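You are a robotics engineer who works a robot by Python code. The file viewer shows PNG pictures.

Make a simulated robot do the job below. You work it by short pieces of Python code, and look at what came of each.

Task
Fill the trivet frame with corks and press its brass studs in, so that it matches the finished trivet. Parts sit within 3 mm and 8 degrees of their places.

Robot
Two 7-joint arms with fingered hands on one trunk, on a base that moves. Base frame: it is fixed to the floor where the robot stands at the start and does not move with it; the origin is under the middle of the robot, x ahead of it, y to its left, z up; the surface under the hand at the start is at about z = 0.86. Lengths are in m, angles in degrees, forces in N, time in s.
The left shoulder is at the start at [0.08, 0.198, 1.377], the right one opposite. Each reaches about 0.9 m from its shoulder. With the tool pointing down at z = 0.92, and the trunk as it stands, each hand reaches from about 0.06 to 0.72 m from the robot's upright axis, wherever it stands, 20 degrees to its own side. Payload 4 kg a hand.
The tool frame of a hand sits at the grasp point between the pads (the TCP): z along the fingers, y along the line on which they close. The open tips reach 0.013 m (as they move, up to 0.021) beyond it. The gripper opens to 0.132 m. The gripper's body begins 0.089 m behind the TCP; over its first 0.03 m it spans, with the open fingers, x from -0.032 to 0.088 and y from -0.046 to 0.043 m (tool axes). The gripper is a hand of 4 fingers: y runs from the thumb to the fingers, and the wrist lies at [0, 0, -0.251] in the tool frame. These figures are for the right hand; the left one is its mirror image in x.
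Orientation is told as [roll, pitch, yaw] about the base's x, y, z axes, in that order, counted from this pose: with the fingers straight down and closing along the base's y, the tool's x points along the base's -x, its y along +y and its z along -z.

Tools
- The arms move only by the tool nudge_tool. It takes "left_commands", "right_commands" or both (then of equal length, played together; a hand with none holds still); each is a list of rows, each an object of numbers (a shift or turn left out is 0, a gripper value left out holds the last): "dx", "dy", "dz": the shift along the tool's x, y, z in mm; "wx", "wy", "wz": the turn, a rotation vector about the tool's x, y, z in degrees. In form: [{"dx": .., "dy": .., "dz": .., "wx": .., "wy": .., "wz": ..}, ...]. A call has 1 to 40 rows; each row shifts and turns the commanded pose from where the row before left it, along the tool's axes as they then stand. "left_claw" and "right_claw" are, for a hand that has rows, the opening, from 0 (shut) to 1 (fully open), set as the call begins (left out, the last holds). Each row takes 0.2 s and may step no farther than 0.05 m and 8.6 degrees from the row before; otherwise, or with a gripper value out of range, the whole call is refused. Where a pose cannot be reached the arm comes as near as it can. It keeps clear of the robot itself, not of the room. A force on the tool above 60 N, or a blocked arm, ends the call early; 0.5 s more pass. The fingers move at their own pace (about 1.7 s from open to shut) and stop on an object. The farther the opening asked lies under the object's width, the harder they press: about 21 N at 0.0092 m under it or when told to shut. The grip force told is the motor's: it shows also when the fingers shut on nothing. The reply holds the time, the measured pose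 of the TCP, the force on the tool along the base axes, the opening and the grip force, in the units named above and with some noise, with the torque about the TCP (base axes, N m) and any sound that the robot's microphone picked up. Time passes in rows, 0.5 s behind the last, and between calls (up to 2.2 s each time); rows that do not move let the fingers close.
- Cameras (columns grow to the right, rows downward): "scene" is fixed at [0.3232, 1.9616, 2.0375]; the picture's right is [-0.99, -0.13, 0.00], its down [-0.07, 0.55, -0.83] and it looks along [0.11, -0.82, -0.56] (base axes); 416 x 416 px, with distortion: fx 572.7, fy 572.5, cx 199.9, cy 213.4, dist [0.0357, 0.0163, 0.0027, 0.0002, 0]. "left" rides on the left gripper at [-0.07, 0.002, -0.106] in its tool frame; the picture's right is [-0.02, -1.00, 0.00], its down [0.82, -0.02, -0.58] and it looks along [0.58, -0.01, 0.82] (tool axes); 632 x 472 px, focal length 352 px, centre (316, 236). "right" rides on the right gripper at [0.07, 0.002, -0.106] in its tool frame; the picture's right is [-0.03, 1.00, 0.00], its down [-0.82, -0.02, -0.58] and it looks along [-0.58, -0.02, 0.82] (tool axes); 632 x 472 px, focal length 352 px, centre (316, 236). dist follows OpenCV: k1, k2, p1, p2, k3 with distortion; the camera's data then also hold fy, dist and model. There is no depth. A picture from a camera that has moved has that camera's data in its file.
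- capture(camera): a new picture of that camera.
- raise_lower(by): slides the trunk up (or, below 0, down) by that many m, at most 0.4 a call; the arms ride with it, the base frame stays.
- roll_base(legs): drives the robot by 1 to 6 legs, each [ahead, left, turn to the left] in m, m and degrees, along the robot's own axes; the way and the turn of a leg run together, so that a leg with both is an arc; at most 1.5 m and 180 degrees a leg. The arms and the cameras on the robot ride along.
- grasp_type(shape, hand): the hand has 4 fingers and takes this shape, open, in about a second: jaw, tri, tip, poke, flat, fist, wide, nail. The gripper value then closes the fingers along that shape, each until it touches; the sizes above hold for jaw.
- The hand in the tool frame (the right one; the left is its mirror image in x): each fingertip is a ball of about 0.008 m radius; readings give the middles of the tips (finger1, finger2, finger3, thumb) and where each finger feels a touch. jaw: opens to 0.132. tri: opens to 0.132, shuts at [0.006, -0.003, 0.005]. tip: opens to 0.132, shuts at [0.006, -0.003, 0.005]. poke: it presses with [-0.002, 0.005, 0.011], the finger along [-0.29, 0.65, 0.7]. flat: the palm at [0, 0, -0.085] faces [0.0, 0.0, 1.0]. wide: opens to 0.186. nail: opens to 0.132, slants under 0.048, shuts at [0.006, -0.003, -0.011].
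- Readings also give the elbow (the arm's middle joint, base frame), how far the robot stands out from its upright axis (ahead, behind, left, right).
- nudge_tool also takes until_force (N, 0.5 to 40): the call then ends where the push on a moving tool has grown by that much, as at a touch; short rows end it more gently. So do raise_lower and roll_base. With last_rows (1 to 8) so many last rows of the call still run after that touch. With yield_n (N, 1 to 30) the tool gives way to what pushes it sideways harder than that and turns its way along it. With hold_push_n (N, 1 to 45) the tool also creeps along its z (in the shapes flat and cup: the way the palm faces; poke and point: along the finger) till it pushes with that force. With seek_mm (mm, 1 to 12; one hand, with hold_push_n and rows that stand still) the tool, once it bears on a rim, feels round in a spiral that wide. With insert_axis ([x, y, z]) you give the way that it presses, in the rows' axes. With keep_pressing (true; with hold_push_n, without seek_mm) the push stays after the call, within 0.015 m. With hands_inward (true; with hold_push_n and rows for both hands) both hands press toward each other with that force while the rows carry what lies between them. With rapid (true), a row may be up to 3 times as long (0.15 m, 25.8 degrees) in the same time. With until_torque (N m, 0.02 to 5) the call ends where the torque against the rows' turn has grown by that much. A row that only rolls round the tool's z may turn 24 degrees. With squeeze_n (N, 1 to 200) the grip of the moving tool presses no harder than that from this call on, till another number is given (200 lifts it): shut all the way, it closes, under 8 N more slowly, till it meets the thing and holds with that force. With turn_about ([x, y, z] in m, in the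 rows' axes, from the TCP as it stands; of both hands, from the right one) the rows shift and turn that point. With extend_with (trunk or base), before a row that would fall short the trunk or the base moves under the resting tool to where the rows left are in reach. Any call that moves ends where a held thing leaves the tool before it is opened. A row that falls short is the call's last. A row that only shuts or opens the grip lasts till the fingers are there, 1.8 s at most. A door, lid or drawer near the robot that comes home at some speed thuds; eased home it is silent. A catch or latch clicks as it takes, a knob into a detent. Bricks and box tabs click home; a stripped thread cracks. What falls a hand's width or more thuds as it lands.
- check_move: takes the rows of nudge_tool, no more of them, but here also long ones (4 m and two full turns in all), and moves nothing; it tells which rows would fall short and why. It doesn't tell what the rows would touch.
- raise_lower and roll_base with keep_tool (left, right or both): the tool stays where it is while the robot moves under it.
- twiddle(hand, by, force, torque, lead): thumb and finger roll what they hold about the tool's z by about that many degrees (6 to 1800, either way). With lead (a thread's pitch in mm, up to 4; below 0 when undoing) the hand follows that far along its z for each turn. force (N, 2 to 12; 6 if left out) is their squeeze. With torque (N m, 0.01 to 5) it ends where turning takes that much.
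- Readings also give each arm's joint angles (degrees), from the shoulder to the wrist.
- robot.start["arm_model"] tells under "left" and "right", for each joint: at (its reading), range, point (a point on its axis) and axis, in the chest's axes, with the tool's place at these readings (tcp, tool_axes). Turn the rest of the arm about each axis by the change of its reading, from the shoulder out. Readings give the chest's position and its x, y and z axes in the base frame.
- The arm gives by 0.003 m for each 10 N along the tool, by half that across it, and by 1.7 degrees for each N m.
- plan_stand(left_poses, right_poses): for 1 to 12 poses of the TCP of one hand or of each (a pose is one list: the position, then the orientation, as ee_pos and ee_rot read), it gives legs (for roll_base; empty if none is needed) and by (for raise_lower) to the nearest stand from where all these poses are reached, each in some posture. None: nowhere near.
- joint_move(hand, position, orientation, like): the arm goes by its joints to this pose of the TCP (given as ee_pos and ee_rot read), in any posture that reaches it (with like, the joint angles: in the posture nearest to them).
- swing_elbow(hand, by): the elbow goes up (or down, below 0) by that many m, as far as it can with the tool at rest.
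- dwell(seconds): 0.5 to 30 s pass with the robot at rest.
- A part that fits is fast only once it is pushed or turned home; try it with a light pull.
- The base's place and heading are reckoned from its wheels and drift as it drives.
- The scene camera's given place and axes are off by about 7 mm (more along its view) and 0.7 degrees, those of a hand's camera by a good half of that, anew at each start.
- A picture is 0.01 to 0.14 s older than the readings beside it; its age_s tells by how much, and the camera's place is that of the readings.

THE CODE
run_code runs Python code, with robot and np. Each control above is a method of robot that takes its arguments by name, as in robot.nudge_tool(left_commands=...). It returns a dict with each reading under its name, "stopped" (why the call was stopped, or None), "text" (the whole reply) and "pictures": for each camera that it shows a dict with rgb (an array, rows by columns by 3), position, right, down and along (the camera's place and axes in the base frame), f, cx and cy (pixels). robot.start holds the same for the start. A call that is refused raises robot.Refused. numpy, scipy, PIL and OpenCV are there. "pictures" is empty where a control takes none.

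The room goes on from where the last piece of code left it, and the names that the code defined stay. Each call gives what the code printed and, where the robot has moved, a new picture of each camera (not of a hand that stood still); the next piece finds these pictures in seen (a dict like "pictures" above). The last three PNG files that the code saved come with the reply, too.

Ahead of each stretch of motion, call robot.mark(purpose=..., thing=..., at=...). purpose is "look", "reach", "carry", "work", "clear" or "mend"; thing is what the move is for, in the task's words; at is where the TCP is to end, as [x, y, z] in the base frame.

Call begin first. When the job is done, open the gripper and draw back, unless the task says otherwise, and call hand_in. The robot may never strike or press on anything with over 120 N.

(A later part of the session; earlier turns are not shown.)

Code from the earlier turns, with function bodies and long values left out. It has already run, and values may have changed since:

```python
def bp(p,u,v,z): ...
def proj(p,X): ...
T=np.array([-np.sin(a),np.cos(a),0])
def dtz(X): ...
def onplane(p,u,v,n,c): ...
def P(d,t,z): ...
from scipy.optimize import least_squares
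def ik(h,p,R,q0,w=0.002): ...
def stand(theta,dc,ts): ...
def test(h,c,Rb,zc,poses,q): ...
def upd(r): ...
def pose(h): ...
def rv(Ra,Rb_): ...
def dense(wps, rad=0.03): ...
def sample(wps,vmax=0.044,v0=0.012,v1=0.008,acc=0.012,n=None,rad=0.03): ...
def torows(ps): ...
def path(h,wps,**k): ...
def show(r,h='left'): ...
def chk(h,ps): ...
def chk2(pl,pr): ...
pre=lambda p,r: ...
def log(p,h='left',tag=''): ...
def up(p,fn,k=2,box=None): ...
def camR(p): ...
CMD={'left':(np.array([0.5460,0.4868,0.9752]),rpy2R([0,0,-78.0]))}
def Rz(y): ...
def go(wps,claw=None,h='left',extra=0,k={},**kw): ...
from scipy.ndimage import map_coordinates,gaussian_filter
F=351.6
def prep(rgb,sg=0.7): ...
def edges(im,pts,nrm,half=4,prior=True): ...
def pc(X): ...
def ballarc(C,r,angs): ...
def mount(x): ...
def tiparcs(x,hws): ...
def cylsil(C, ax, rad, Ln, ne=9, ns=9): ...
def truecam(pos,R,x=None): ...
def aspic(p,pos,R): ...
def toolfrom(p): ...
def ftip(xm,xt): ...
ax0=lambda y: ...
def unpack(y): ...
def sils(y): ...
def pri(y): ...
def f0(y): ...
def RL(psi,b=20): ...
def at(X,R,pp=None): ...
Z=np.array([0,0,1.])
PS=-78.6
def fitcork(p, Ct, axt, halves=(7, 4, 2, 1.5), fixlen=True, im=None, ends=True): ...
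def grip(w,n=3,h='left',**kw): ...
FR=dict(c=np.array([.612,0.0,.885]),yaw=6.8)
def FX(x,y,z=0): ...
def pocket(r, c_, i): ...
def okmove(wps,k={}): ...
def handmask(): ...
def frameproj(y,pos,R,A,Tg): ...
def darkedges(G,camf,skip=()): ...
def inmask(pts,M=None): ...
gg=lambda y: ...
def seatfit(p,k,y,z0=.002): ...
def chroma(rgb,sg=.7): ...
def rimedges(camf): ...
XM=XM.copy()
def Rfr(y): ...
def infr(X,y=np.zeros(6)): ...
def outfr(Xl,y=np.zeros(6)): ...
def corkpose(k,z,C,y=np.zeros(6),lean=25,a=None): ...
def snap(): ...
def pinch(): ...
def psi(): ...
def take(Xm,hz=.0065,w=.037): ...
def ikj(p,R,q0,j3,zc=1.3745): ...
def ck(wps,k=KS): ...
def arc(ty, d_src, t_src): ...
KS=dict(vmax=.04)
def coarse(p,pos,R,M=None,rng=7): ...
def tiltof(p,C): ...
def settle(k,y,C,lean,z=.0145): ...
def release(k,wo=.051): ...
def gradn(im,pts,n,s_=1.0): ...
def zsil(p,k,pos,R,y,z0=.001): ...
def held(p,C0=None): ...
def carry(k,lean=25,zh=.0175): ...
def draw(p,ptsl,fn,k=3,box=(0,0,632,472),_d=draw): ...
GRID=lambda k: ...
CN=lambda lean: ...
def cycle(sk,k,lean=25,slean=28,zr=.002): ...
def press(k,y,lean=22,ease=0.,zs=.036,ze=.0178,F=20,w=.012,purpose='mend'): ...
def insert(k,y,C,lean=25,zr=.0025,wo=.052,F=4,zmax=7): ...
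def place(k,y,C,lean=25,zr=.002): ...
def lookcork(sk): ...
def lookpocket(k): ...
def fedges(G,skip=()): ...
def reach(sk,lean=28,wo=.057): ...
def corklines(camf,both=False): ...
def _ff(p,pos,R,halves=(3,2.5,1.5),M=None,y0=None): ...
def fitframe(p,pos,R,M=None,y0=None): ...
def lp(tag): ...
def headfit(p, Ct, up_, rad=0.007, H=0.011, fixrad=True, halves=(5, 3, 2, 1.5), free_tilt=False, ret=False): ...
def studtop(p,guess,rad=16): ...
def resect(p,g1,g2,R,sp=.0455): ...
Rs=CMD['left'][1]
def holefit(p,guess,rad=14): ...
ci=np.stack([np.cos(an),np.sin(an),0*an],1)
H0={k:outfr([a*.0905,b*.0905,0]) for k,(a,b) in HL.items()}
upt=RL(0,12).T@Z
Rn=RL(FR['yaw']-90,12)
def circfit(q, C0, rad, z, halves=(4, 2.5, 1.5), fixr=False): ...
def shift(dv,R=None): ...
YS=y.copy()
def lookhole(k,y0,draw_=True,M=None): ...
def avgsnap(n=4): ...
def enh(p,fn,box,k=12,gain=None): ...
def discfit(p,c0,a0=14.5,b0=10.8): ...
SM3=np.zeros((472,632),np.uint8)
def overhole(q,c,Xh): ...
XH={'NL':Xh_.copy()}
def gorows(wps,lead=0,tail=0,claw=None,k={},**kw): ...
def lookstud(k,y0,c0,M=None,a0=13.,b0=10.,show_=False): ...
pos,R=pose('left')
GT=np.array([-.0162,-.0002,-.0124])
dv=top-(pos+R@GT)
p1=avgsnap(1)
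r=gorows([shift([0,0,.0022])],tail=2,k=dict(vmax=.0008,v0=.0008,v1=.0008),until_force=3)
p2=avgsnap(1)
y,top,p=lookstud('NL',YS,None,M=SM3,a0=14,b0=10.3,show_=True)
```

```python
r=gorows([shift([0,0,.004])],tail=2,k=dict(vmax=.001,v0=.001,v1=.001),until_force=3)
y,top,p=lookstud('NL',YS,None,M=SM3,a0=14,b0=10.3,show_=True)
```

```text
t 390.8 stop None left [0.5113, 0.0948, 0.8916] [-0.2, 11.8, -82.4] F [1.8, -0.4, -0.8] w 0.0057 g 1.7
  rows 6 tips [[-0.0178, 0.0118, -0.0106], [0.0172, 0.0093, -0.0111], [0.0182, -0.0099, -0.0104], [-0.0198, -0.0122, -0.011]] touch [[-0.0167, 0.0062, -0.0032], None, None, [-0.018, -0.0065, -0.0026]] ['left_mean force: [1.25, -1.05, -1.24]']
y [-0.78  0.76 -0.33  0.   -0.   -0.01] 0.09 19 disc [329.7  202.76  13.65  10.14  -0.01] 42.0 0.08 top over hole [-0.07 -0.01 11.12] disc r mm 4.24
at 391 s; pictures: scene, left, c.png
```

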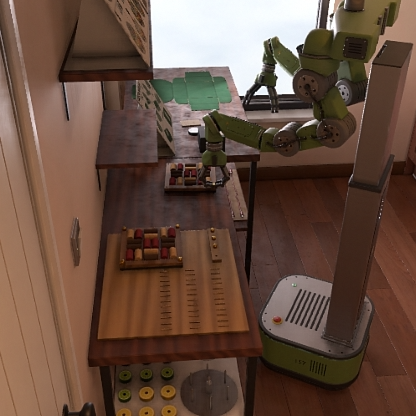

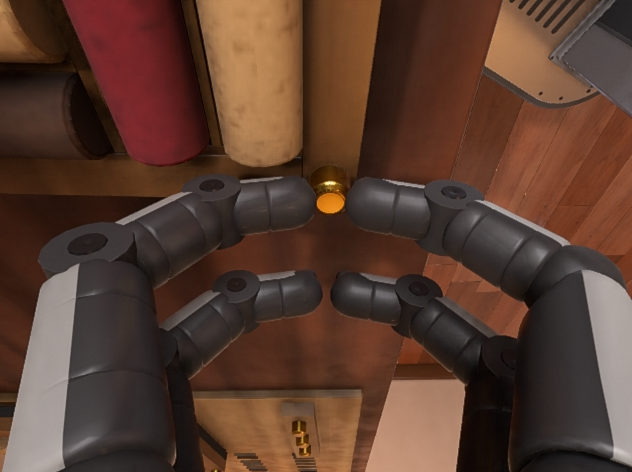

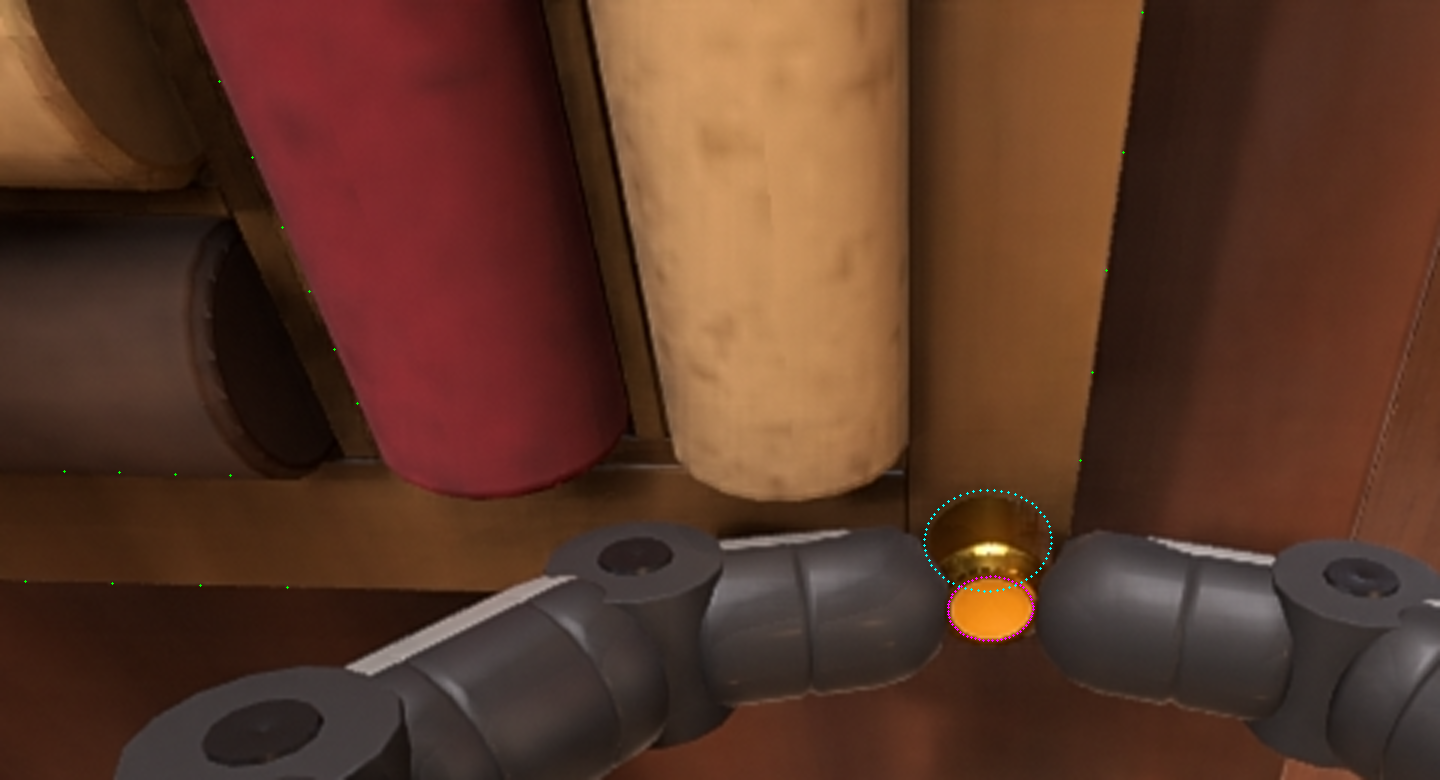

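```python
STUD={'NL':11.1}
S1=np.array([.4584,.5018,.8914]);sdir=np.array([np.cos(np.radians(PS)),np.sin(np.radians(PS)),0]);print(sdir,dtz(S1))
def tostud(Xs,pre):
    wps=pre+[at(Xs+[0,0,.022],Rs,GT)+(.012,),at(Xs+[0,0,.0125],Rs,GT)]
    if not okmove(wps,KS):return
    robot.mark(purpose='reach',thing='brass stud',at=at(Xs,Rs,GT)[0].tolist())
    r=gorows(wps,lead=1,tail=1,claw=.021,k=KS);print(r['left_joint angles'])
def seestud(Xs,z=.8914):
    p=avgsnap(2);pos,R=pose('left');q=aspic(p,pos,R);g=proj(q,Xs)[0];c,n=studtop(p,g,rad=20);sc=F*.00417/((Xs-q['position'])@q['along'])
    v,ang,rs=discfit(p,c,sc,sc*.78);X=bp(q,v[0],v[1],z);print('guess',g.round(1),'disc',v,ang,rs,'X',X,'dX',((X-Xs)*1000).round(1),'in tool',(R.T@(X-pos)*1000).round(1))
    draw(dict(rgb=p['rgb'].astype(np.uint8)),[proj(q,X+.0042*ci)],'c.png',5,(240,110,420,250))
    return X,X-(pos+R@GT)
Rs=RL(PS,12);S2=S1+.0445*sdir
tostud(S2,[shift([0,0,.022])+(.015,),at(P(.57,.10,.928),RL(-81,12))+(.06,),at(P(.575,.24,.925),RL(-79.5,12))+(.05,)])
X,dv=seestud(S2);print(dv*1000)
```

```text
[ 0.1977 -0.9803  0.    ] [0.5555 0.3917 0.8914]
t 395.4 stop None left [0.4652, 0.4752, 0.8954] [-0.4, 12.2, -79.0] F [0.5, 0.0, -0.5] w 0.02 g 0.1
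  rows 15 tips [[-0.0175, 0.0196, -0.0112], [0.0182, 0.0181, -0.0108], [0.017, -0.0179, -0.0102], [-0.0194, -0.0176, -0.0126]] touch None []
[54.9, -28.9, 70.4, 58.7, 28.0, -116.6, 11.3]
guess [332.  189.7] disc [328.15 186.5   13.61  10.69  -0.05] 38.2 0.07 X [0.4687 0.4571 0.8914] dX [ 1.6 -1.   0. ] in tool [-18.8   0.    0. ]
[  0.1382   0.0858 -12.6976]
at 395 s; pictures: scene, left, c.png
```

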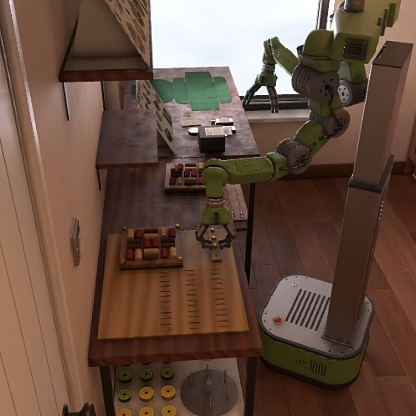

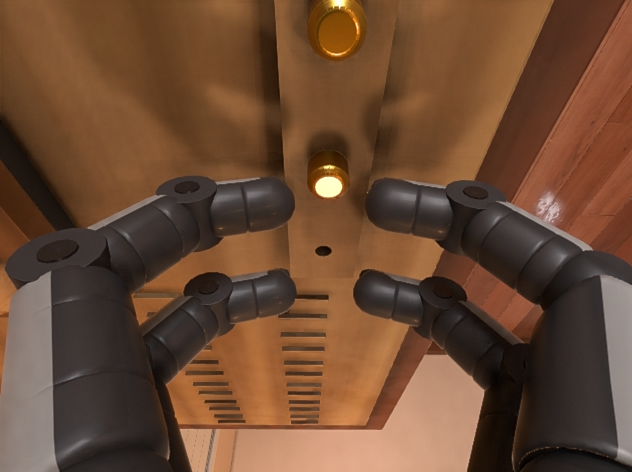

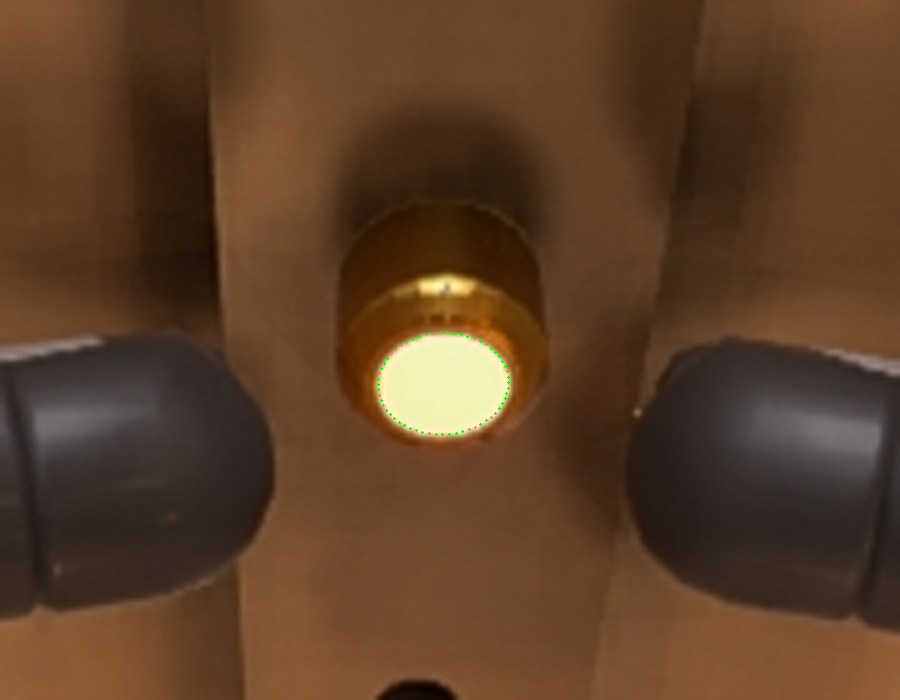

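```python
S2=X.copy()
r=gorows([shift(dv)],tail=1,k=dict(vmax=.005,v0=.004,v1=.0015),until_force=2.5)
X,dv=seestud(S2);print(dv*1000)
```

```text
t 396.4 stop None left [0.4646, 0.4759, 0.8822] [-0.4, 12.2, -79.0] F [-0.7, 0.2, 1.1] w 0.0201 g 0.0
  rows 4 tips [[-0.018, 0.018, -0.0111], [0.0182, 0.0181, -0.0108], [0.017, -0.0179, -0.0102], [-0.0194, -0.0176, -0.0126]] touch [[-0.0228, 0.0132, -0.003], None, None, [-0.0238, -0.0137, -0.0027]] []
guess [327.8 213. ] disc [327.36 211.8   14.57  10.91  -0.02] 41.5 0.07 X [0.469  0.4567 0.8914] dX [ 0.2 -0.4  0. ] in tool [-17.3   0.5 -13.2]
[ 0.9699 -1.0609  0.5024]
at 396 s; pictures: scene, left, c.png
```

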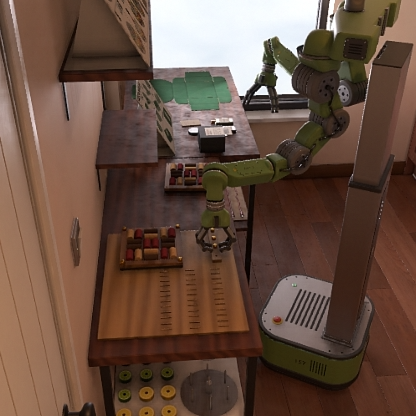

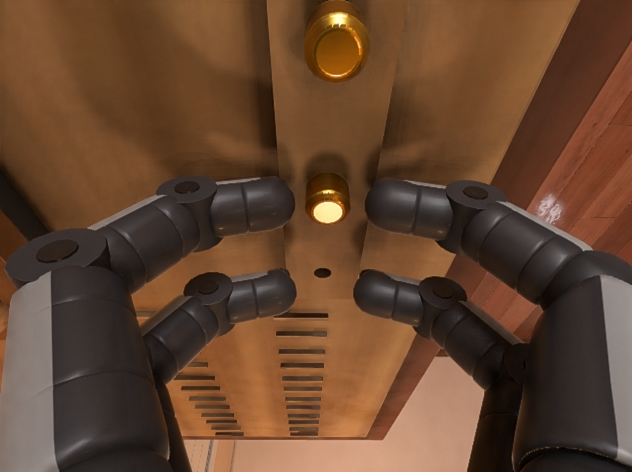

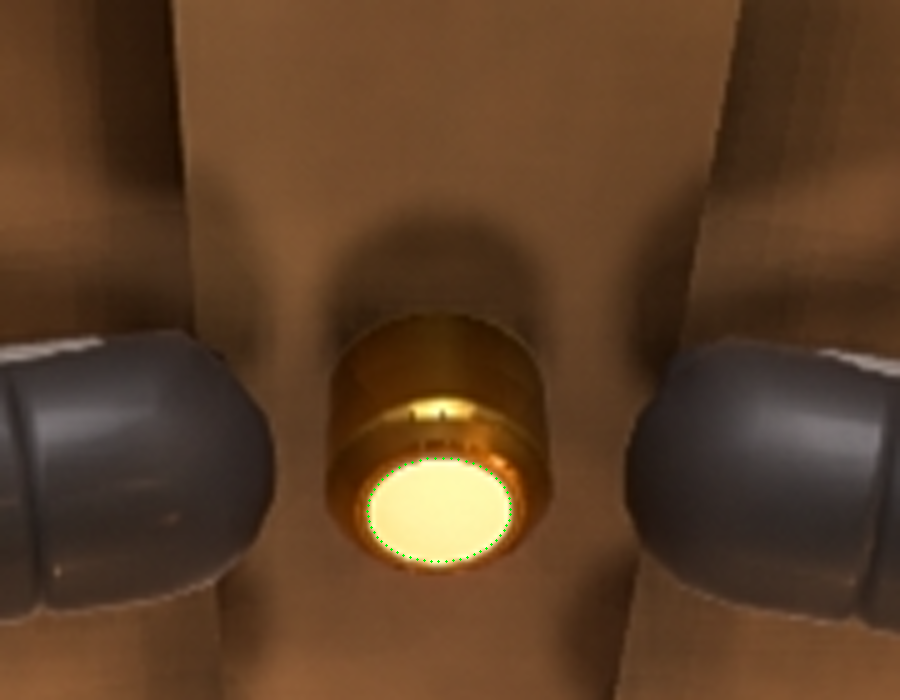

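```python
ey=CMD['left'][1][:,1]
r=gorows([shift(ey*.0006+[0,0,.0004])],tail=2,claw=.005,k=dict(vmax=.002,v0=.002,v1=.002))
pg=avgsnap(2);dg=discfit(pg,studtop(pg,(329,213))[0]);print(dg);posg,Rg=pose('left')
robot.mark(purpose='carry',thing='brass stud',at=(CMD['left'][0]+[0,0,.024]).tolist())
if r.get('left_touch') and r['left_touch'][0] and r['left_touch'][3]:
    r=gorows([shift([0,0,.024])],k=dict(vmax=.008,v0=.004))
    pl=avgsnap(3);print(discfit(pl,studtop(pl,(329,213))[0]));enh(pl,'d.png',(295,130,365,235),10)
```

```text
t 397.5 stop None left [0.4651, 0.4765, 0.8819] [-0.4, 12.1, -79.0] F [0.9, -0.4, 0.3] w 0.0087 g 5.1
  rows 3 tips [[-0.0179, 0.0117, -0.0124], [0.0177, 0.0068, -0.0153], [0.0184, -0.0061, -0.015], [-0.0187, -0.0131, -0.0119]] touch [[-0.0179, 0.0064, -0.0099], None, None, [-0.0183, -0.0071, -0.0111]] ['left_mean force: [-0.09, -0.21, 0.75]']
(array([331.08, 215.95,  14.6 ,  10.78,  -0.  ]), np.float64(42.4), np.float64(0.07))
t 398.8 stop None left [0.4628, 0.4769, 0.9069] [-0.4, 12.2, -79.0] F [-0.4, -0.2, 0.0] w 0.0064 g 3.4
  rows 4 tips [[-0.0179, 0.0134, -0.0106], [0.018, 0.0084, -0.0118], [0.0183, -0.0069, -0.0118], [-0.0184, -0.0129, -0.0103]] touch [[-0.0168, 0.0069, -0.0109], None, None, [-0.0177, -0.0067, -0.011]] []
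(array([330.37, 214.41,  14.54,  10.61,  -0.02]), np.float64(43.1), np.float64(0.07))
at 399 s; pictures: scene, left, d.png
```

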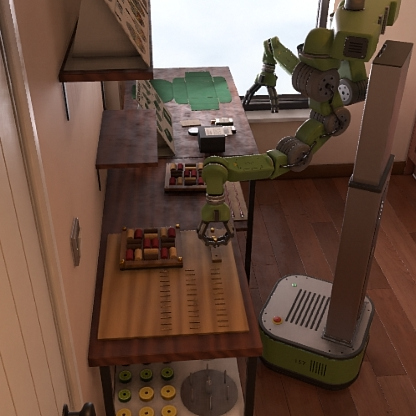

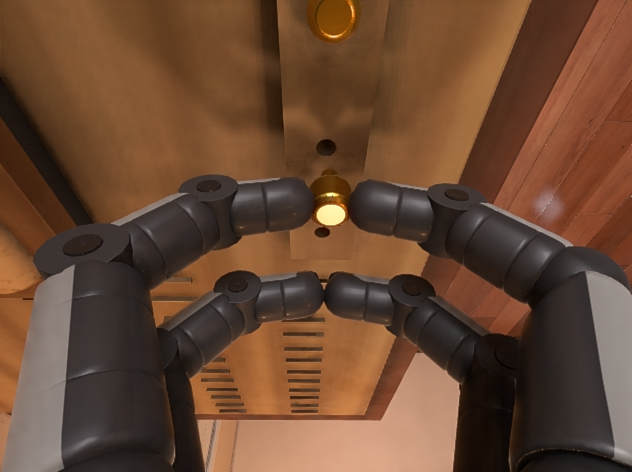

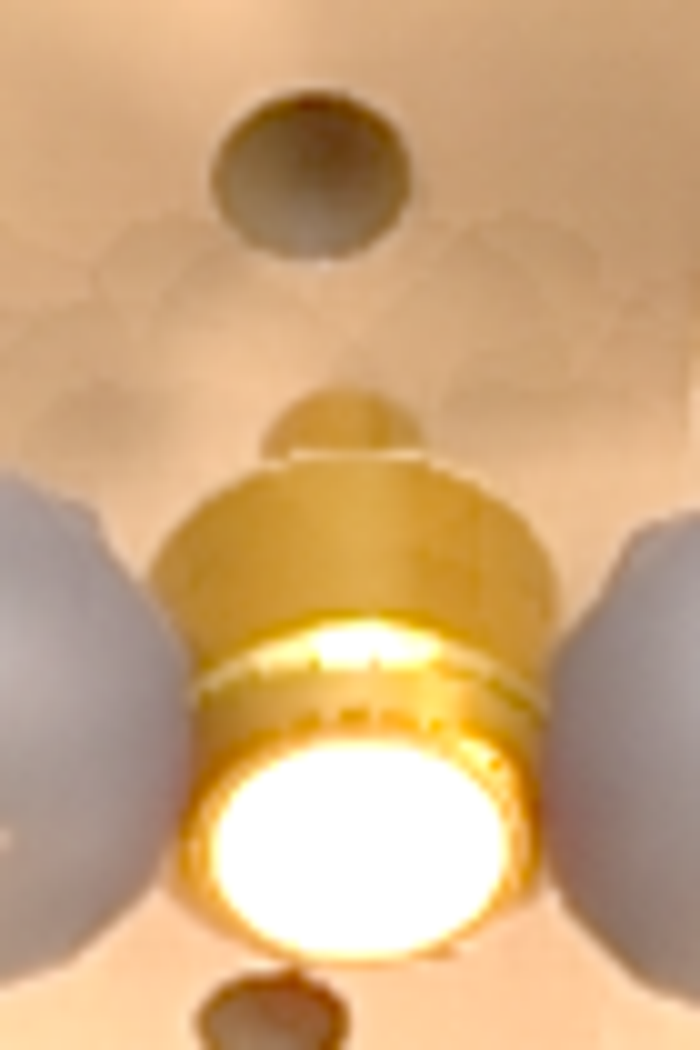

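```python
def tipcal(p,c0=(329.5,214.5)):
    v,ang,rs=discfit(p,c0);im=prep(p['rgb'],.4)
    an=np.radians(np.linspace(200,340,15));w=np.array([v[0]-.7,v[1]-38.7])
    def el(w):return np.stack([w[0]+8.7*np.cos(an),w[1]+7.2*np.sin(an)],1)
    n=np.stack([np.cos(an)/8.7,np.sin(an)/7.2],1);n/=np.linalg.norm(n,axis=1)[:,None]
    for h in(2.,1.25):
        e,g_=edges(im,el(w),n,h);r_=least_squares(lambda w:((el(w)-e)*n).sum(1)*np.minimum(g_/8,1),w,loss='soft_l1',f_scale=.3);w=r_.x
    pm,Rm=mount(XM);d=Rm@np.array([(w[0]-316)/F,(w[1]-7.2+4.9-236)/F,1]);hz=-(.0115+(215.2-v[1])*.00035)
    T_=pm+d*(hz-pm@upt)/(d@upt);print('disc',v,ang,'tip edge',w[0].round(2),(w[1]-7.2).round(2),'res',np.median(abs(r_.fun)).round(2),'TIP',(T_*1000).round(2));return T_
TIP=tipcal(pl)
s=seen['scene']
for uv in[(199,152),(225,152)]:print('box foot',dtz(bp(s,*uv,.862)))
print('box top',dtz(onplane(s,212,136,T,dtz(bp(s,212,152,.862))[1])))
wps=[at(P(.58,.25,.918),RL(-79.5,12),TIP)+(.06,),at(P(.56,.05,.920),RL(-81,12),TIP)+(.08,),at(H0['NR']+[0,0,.030],Rn,TIP)+(.014,),at(H0['NR']+[0,0,.013],Rn,TIP)]
print(robot.check_move(left_commands=torows(sample([CMD['left']]+wps,**KS)))['text'])
print('camera at',dtz(truecam(*wps[-1])[0]))
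RA=RL(FR['yaw']-180,12)
for k in('FL','FR'):
    w2=[at(P(.59,.25,.918),RL(-88,12),TIP)+(.06,),at(P(.62,.08,.920),RL(-130,12),TIP)+(.08,),at(H0[k]+[-.02,0,.030],RA,TIP)+(.014,),at(H0[k]+[0,0,.0],RA,TIP)]
    print(k,robot.check_move(left_commands=torows(sample([CMD['left']]+w2,**KS)))['text'])
```

```text
disc [330.37 214.41  14.54  10.61  -0.02] 43.1 tip edge 329.06 168.59 res 0.12 TIP [-19.73  -0.43   7.85]
box foot [ 0.5436 -0.3839  0.862 ]
box foot [ 0.4299 -0.3738  0.862 ]
box top [ 0.4877 -0.3788  0.9396]
every row is in reach
left fingertips at the last pose, as now bent (base frame): [[0.549, -0.104, 0.915], [0.54, -0.07, 0.924], [0.525, -0.072, 0.924], [0.524, -0.107, 0.915]]
camera at [ 0.5028 -0.2892  0.9936]
FL every row is in reach
left fingertips at the last pose, as now bent (base frame): [[0.692, 0.086, 0.902], [0.726, 0.095, 0.911], [0.724, 0.11, 0.911], [0.688, 0.111, 0.902]]
FR every row is in reach
left fingertips at the last pose, as now bent (base frame): [[0.715, -0.094, 0.902], [0.749, -0.084, 0.91], [0.747, -0.07, 0.91], [0.711, -0.068, 0.902]]
at 399 s; pictures: scene
```

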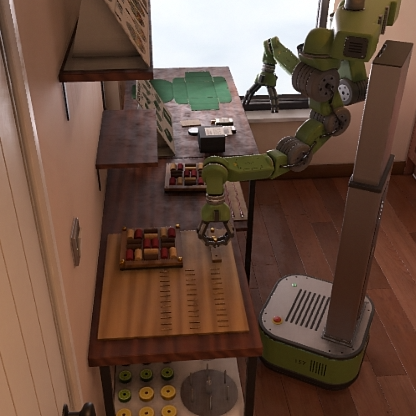

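```python
robot.mark(purpose='carry',thing='brass stud',at=wps[-1][0].tolist())
r=gorows(wps,k=KS,tail=2);print(r['left_joint angles'],r['chest position'])
p=avgsnap(3);up(dict(rgb=p['rgb'].astype(np.uint8)),'a.png',2);TIP=tipcal(p)
pos,R=pose('left');q=aspic(p,pos,R);g=proj(q,H0['NR'])[0];h,n,sz=holefit(p,g,rad=13);print(g,h,n,sz)
Xh,rr,pts,res=circfit(q,bp(q,*h,.884),.00318,.884);print(Xh,rr,res,'hole-tip',(Xh-(pos+R@TIP))*1000)
draw(dict(rgb=p['rgb'].astype(np.uint8)),[pts],'c.png',8,(280,120,380,240))
```

```text
t 403.8 stop None left [0.5342, -0.0855, 0.9068] [-0.2, 12.1, -82.5] F [-0.3, -0.3, -0.2] w 0.0063 g 3.0
  rows 19 tips [[-0.0185, 0.012, -0.0107], [0.018, 0.0084, -0.0118], [0.0183, -0.0069, -0.0118], [-0.0184, -0.0129, -0.0103]] touch [[-0.0167, 0.0074, -0.0106], None, None, [-0.0169, -0.0071, -0.0109]] ['left_mean force: [0.13, -0.11, -0.03]']
[-26.1, 5.5, 65.6, 19.3, 35.7, -124.1, 93.9] [0.0509, 0.038, 1.3756]
disc [329.83 214.38  16.35  11.4    0.04] 45.8 tip edge 329.03 169.01 res 0.46 TIP [-19.56  -0.43   7.89]
[323.1146 154.3684] [324.5922 152.7095] 179 (np.int64(17), np.int64(15))
[ 0.5373 -0.1034  0.884 ] 3.146598327932706 0.1527197518353308 hole-tip [  1.2632  -0.4752 -10.984 ]
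at 404 s; pictures: scene, left, a.png, c.png
```

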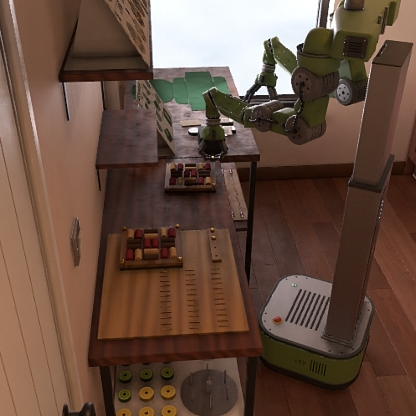

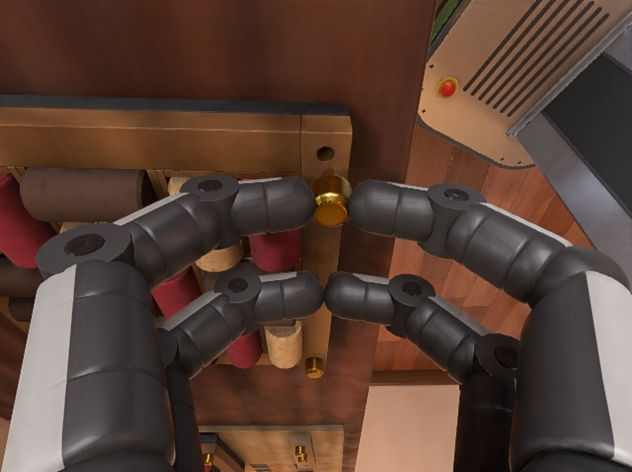

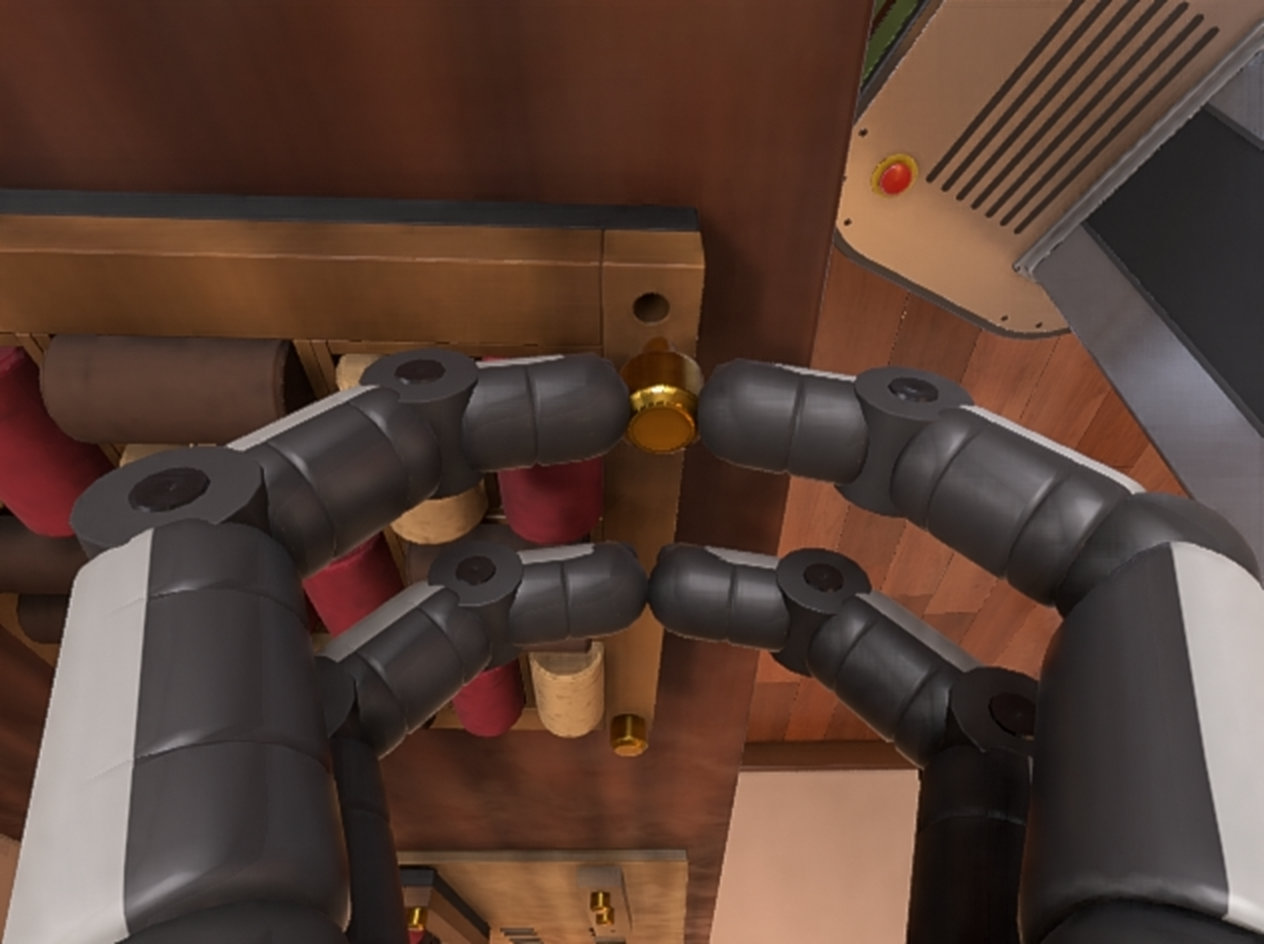

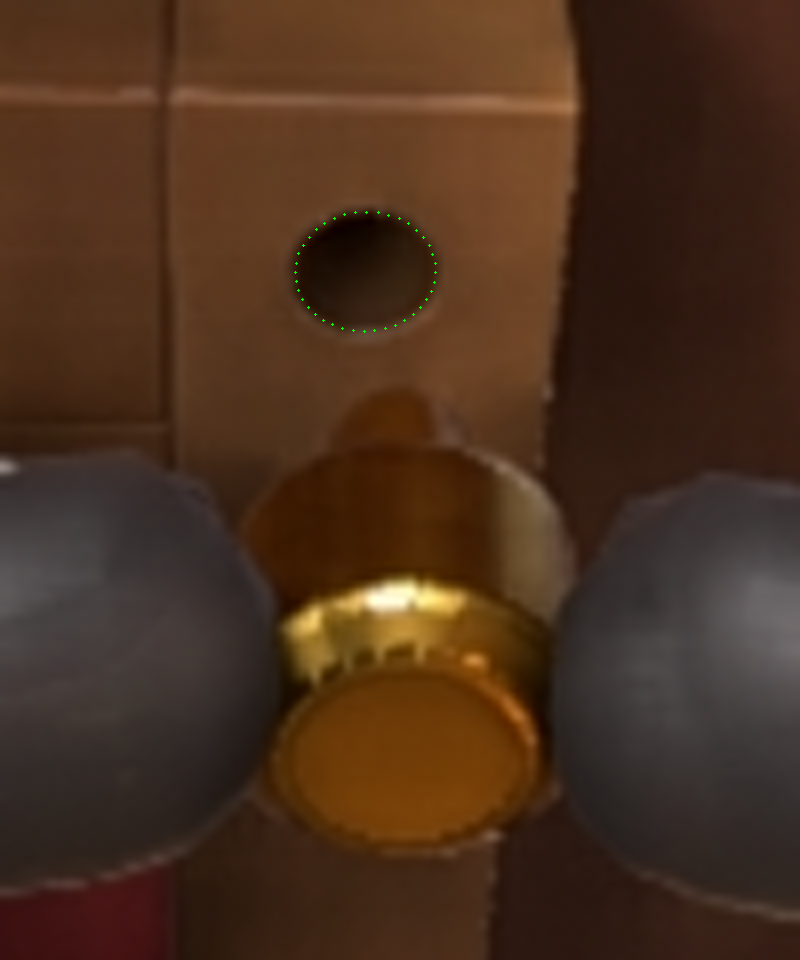

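```python
TIP=tipcal(pl)
def arcfit(Xg,z=.884,a0=200,a1=340):
    p=avgsnap(3);pos,R=pose('left');q=aspic(p,pos,R);im=prep(p['rgb'],.4);gray=im.mean(-1)
    ex=R[:,0].copy();ex[2]=0;ex/=np.linalg.norm(ex);ey=np.cross(Z,ex)
    an=np.radians(np.linspace(a0-20,a1+20,25));cc=np.sin(an)[:,None]*ex+np.cos(an)[:,None]*ey
    # coarse: best dark-inside step along the arc
    best=None
    for dx in np.arange(-3,3.01,.25):
        for dy in np.arange(-3,3.01,.25):
            C=np.r_[Xg[:2],z]+(dx*ex+dy*ey)/1000;o_=proj(q,C+.0036*cc[4:-4]);i_=proj(q,C+.00275*cc[4:-4])
            s=(map_coordinates(gray,[o_[:,1],o_[:,0]],order=1)-map_coordinates(gray,[i_[:,1],i_[:,0]],order=1)).mean()
            if best is None or s>best[0]:best=(s,C)
    v=best[1][:2]*1000;pr=lambda v,r=.00316:proj(q,np.r_[v/1000,z]+r*cc)
    for h in(1.25,1.):
        pts=pr(v);tg=np.gradient(pts,axis=0);n=np.stack([tg[:,1],-tg[:,0]],1);n/=np.linalg.norm(n,axis=1)[:,None]
        e,g_=edges(im,pts,n,h);r_=least_squares(lambda v:((pr(v)-e)*n).sum(1)*np.minimum(g_/15,1),v,loss='soft_l1',f_scale=.2);v=r_.x
    Xh=np.r_[v/1000,z];T_=pos+R@TIP;e=Xh-T_;print('hole',Xh,'res',np.median(abs(r_.fun)).round(2),'hole-tip',(e*1000).round(2),'along/side',(e@ex*1000).round(2),(e@ey*1000).round(2))
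    g=np.clip((np.sqrt(p['rgb']/255)-.15)/.6,0,1)*255
    draw(dict(rgb=g.astype(np.uint8)),[pr(v),proj(q,T_+.0005*ci[::6])],'c.png',14,(300,148,358,205))
    return Xh,e
e=Xh-(pos+R@TIP)
r=gorows([shift([e[0],e[1],-.003])+(.002,),shift([e[0],e[1],e[2]+.002])],tail=2,k=dict(vmax=.004,v0=.004,v1=.0015),until_force=2.5)
Xh,e=arcfit(Xh)
```

```text
disc [330.37 214.41  14.54  10.61  -0.02] 43.1 tip edge 329.06 168.59 res 0.12 TIP [-19.73  -0.43   7.85]
t 405.3 stop None left [0.5352, -0.086, 0.8976] [-0.2, 12.1, -82.5] F [-0.7, -0.5, 1.4] w 0.0063 g 3.0
  rows 5 tips [[-0.0185, 0.012, -0.0107], [0.018, 0.0084, -0.0118], [0.0183, -0.0069, -0.0118], [-0.0184, -0.0129, -0.0103]] touch [[-0.0161, 0.0065, -0.0097], None, None, [-0.0175, -0.007, -0.0117]] ['left_mean force: [-0.09, -0.14, 0.0]']
hole [ 0.5378 -0.104   0.884 ] res 0.11 hole-tip [ 0.73 -0.39 -1.79] along/side -0.49 -0.68
at 405 s; pictures: scene, left, c.png
```

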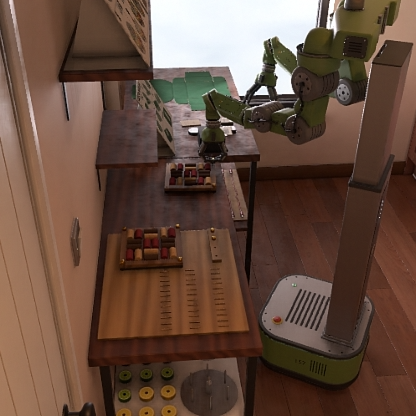

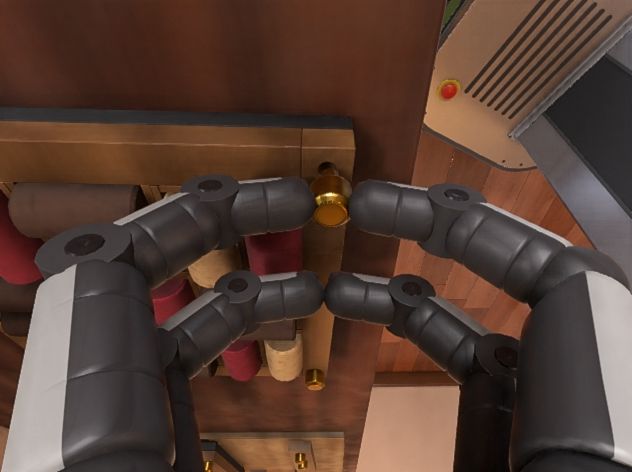

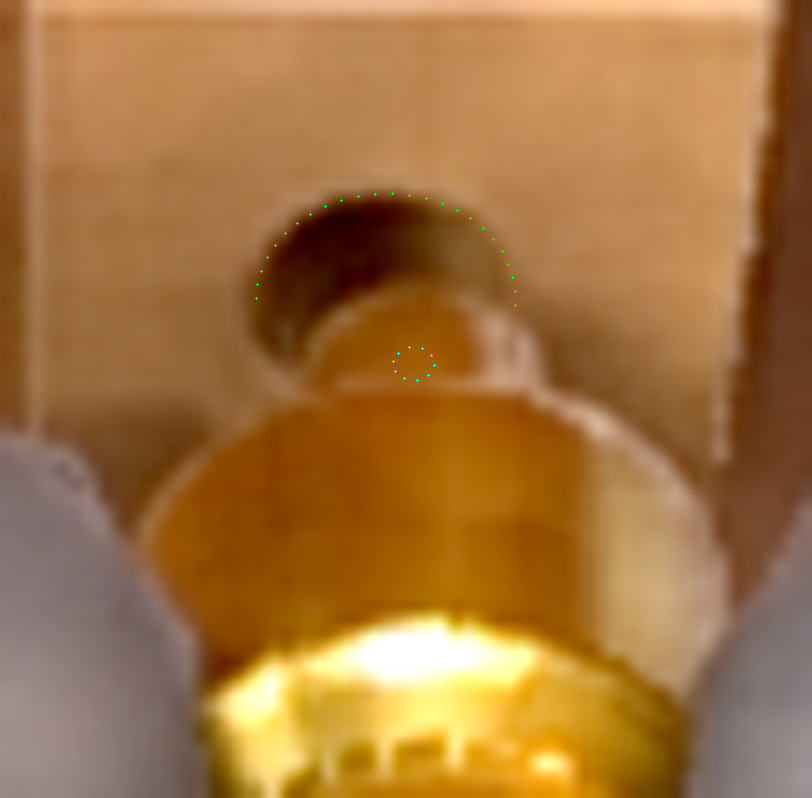

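```python
r=gorows([shift([.00092,-.00038,-.0005])],tail=1,k=dict(vmax=.002,v0=.002,v1=.002))
Xh,e=arcfit(Xh)
if np.hypot(e[0],e[1])<.0006:
    r=gorows([shift([e[0]*.6,e[1]*.6,-.001])+(.0003,),shift([e[0]*.6,e[1]*.6,e[2]-.0085])],k=dict(vmax=.0014,v0=.001,v1=.001),until_force=2.5)
    p=avgsnap(2);enh(p,'d.png',(295,152,365,235),10)
```

```text
t 406.2 stop None left [0.5375, -0.0865, 0.8987] [-0.2, 12.1, -82.5] F [0.3, 0.1, 0.4] w 0.0063 g 2.8
  rows 2 tips [[-0.0185, 0.012, -0.0107], [0.018, 0.0084, -0.0118], [0.0183, -0.0069, -0.0118], [-0.0184, -0.0129, -0.0103]] touch [[-0.0172, 0.0067, -0.0107], None, None, [-0.0168, -0.0068, -0.0102]] []
hole [ 0.5383 -0.1031  0.884 ] res 0.14 hole-tip [-1.    0.95 -2.89] along/side 1.07 0.87
at 406 s; pictures: scene, c.png
```

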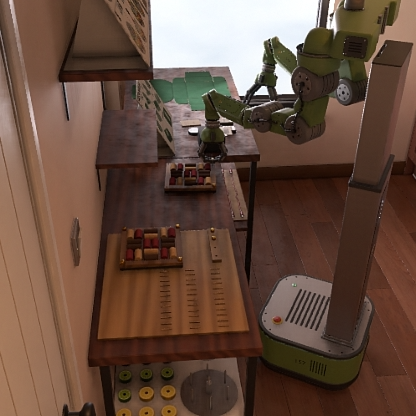

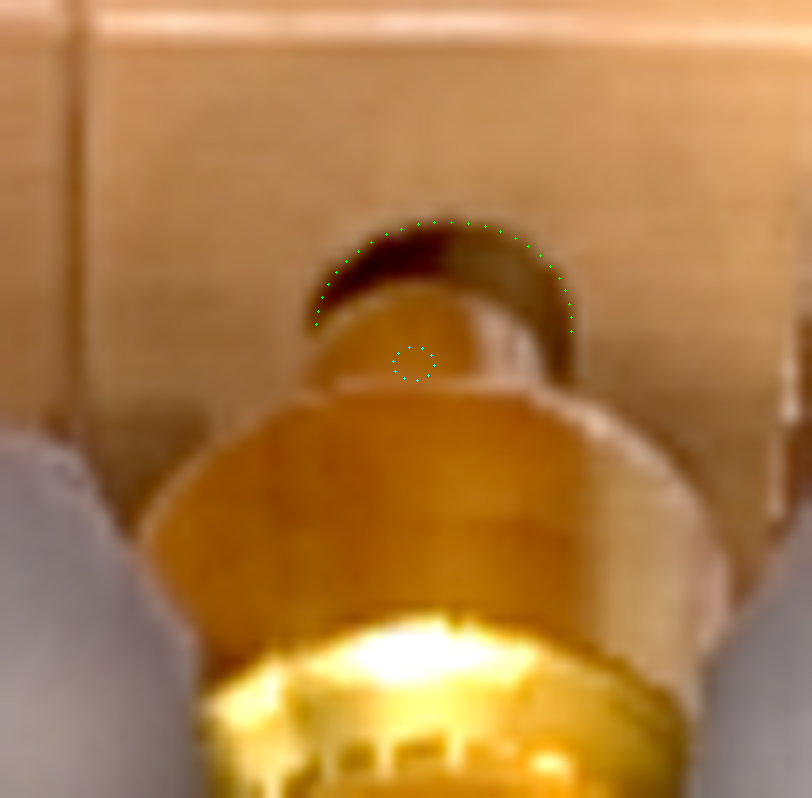

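```python
r=gorows([shift([-.00045,.0004,-.0008])+(.0003,),shift([-.00045,.0004,-.0100])],k=dict(vmax=.0012,v0=.001,v1=.001),until_force=2.5)
p=avgsnap(2);enh(p,'d.png',(295,152,365,235),10);print(discfit(p,(330,214.5)))
```

```text
t 408.5 stop None left [0.5353, -0.0857, 0.8889] [-0.2, 12.1, -82.5] F [1.4, -0.3, 0.3] w 0.0062 g 2.5
  rows 9 tips [[-0.0185, 0.012, -0.0107], [0.018, 0.0084, -0.0118], [0.0183, -0.0069, -0.0118], [-0.0184, -0.0129, -0.0103]] touch [[-0.0175, 0.0069, -0.0092], None, None, [-0.0168, -0.0069, -0.011]] []
(array([329.87, 213.97,  15.03,  11.2 ,   0.34]), np.float64(41.8), np.float64(0.22))
at 409 s; pictures: scene, left, d.png
```

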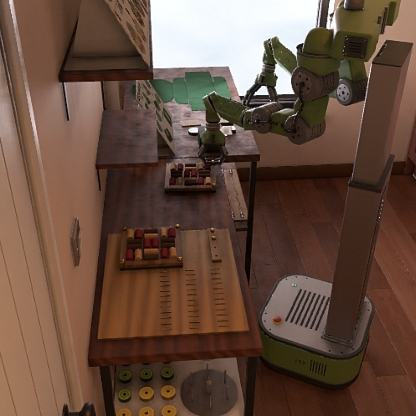

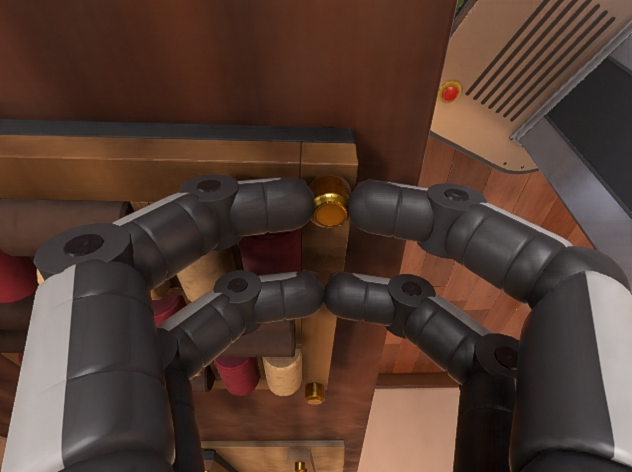

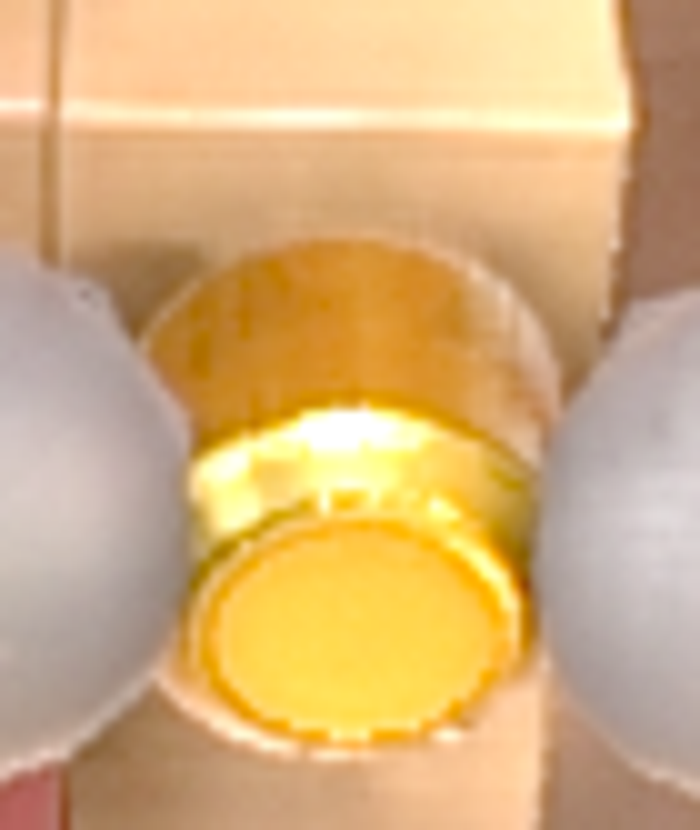

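```python
PN=np.array([-.0192,0,-.0085])
def presshome(k,Xh,Rk):
    XH[k]=np.array(Xh,float);Xp=XH[k]+[0,0,.0122+.0046+.003]
    robot.mark(purpose='work',thing='brass stud',at=at(XH[k]+[0,0,.0155],Rk,PN)[0].tolist())
    pos,R=pose('left');dv=Xp-(pos+R@PN);print('rise',dv*1000)
    r=gorows([shift([0,0,dv[2]-.004])+(.003,),shift(dv)],lead=2,tail=1,claw=.019,k=dict(vmax=.008,v0=.005,v1=.004))
    p=avgsnap(2);enh(p,'d.png',(280,130,380,240),8);pos,R=pose('left');dv=Xp-(pos+R@PN);print('off',dv*1000)
    return dv
def pressdown(dv,Fn=15):
    r=gorows([shift([dv[0],dv[1],-.002])+(.001,),shift([dv[0],dv[1],dv[2]-.015])],lead=2,claw=0.,k=dict(vmax=.0016,v0=.0016,v1=.0016),until_force=Fn)
    return r
dv=presshome('NR',[.5378,-.1035,.884],Rn)
```

```text
rise [-0.2124  2.5755 10.6136]
t 410.5 stop None left [0.5331, -0.0835, 0.8995] [-0.2, 12.1, -82.5] F [0.2, 0.4, -0.5] w 0.019 g 0.0
  rows 5 tips [[-0.0178, 0.0174, -0.0098], [0.018, 0.0177, -0.0114], [0.0175, -0.017, -0.0109], [-0.0184, -0.018, -0.0095]] touch None []
off [1.9876 0.3755 0.0136]
at 411 s; pictures: scene, left, d.png
```

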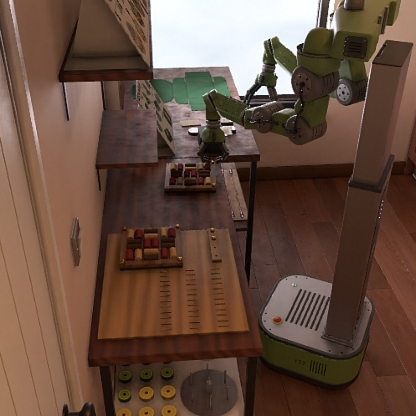

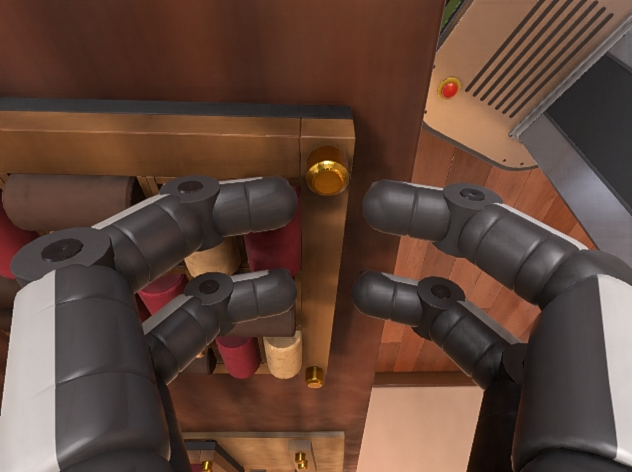

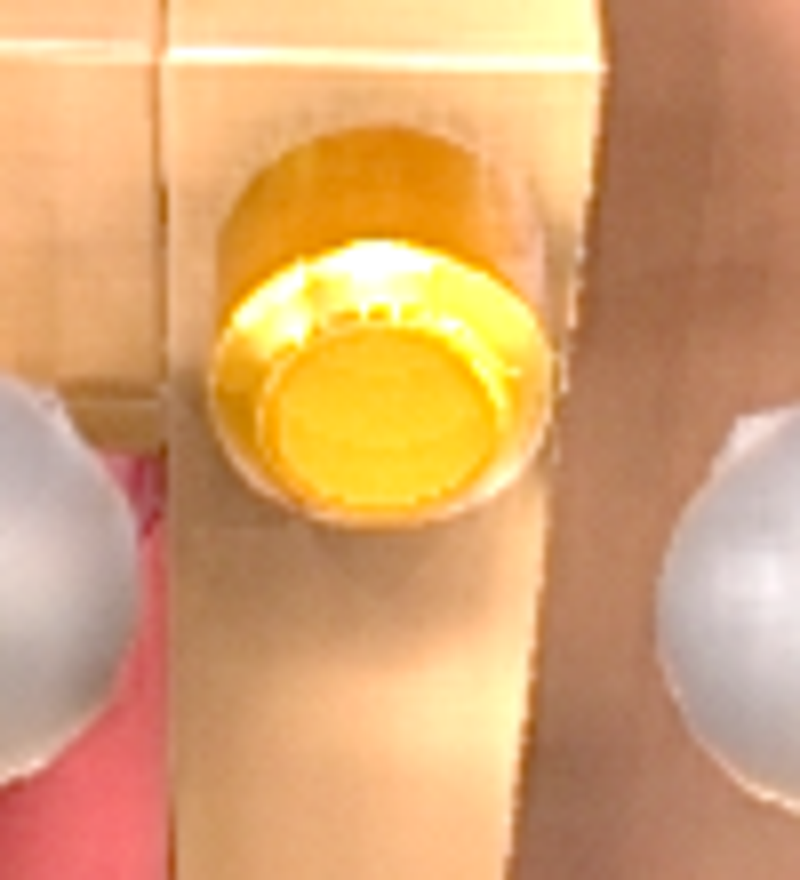

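```python
def heightNR(c0):
    p=avgsnap(3);pos,R=pose('left');q=aspic(p,pos,R);v,ang,rs=discfit(p,c0,13.2,10.6)
    g=prep(p['rgb'],.5).mean(-1);u0=int(round(v[0]));pr=g[:,u0-8:u0+9].mean(1);lo=int(v[1]-56);j=lo+np.argmax(pr[lo:lo+17]-(pr[lo-2:lo+15]+pr[lo+2:lo+19])/2);ve=j+.5*(pr[j-1]-pr[j+1])/(pr[j-1]-2*pr[j]+pr[j+1])
    E=bp(q,v[0]-1,ve,.884);ex=R[:,0].copy();ex[2]=0;ex/=np.linalg.norm(ex);Xh=E+.00895*ex;ov=overhole(q,v[:2],Xh);print('disc',v,ang,rs,'edge',ve.round(2),'top over hole',ov.round(2));return Xh+ov/1000
heightNR((327.6,182))
r=pressdown(np.array([.0005,0,0]));print([l for l in r['text'].split('\n') if 'heard' in l])
r=gorows([shift([0,-.0015,.002])],lead=0,tail=2,claw=.021,k=dict(vmax=.003,v0=.003,v1=.003))
p=avgsnap(2);enh(p,'d.png',(280,130,380,240),8)
```

```text
disc [327.56 182.13  13.28  12.27   0.39] 22.5 0.35 edge 136.87 top over hole [-0.56 -0.12 11.9 ]
t 414.1 stop stopped in row 12 (left hand): the force on the tool changed by as much as was asked; the commanded pose now lies on the row's line, as far along as the tool got left [0.5379, -0.0829, 0.8956] [0.0, 11.6, -82.9] F [0.2, -0.3, 2.4] w 0.0 g 21.3
  rows 12 tips [[-0.0179, 0.0041, -0.0119], [0.0181, 0.0065, -0.011], [0.0179, -0.0033, -0.0111], [-0.0172, -0.0063, -0.0113]] touch None ['heard: snap']
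['heard: snap']
t 415.2 stop None left [0.5351, -0.0848, 0.8943] [-0.1, 12.1, -82.6] F [0.6, -0.2, -0.3] w 0.0195 g 0.1
  rows 3 tips [[-0.0173, 0.018, -0.0112], [0.0184, 0.0183, -0.0109], [0.0174, -0.0174, -0.0106], [-0.0187, -0.0195, -0.0104]] touch None ['left_mean force: [0.08, 0.33, 0.48]']
at 415 s; pictures: scene, left, d.png
```

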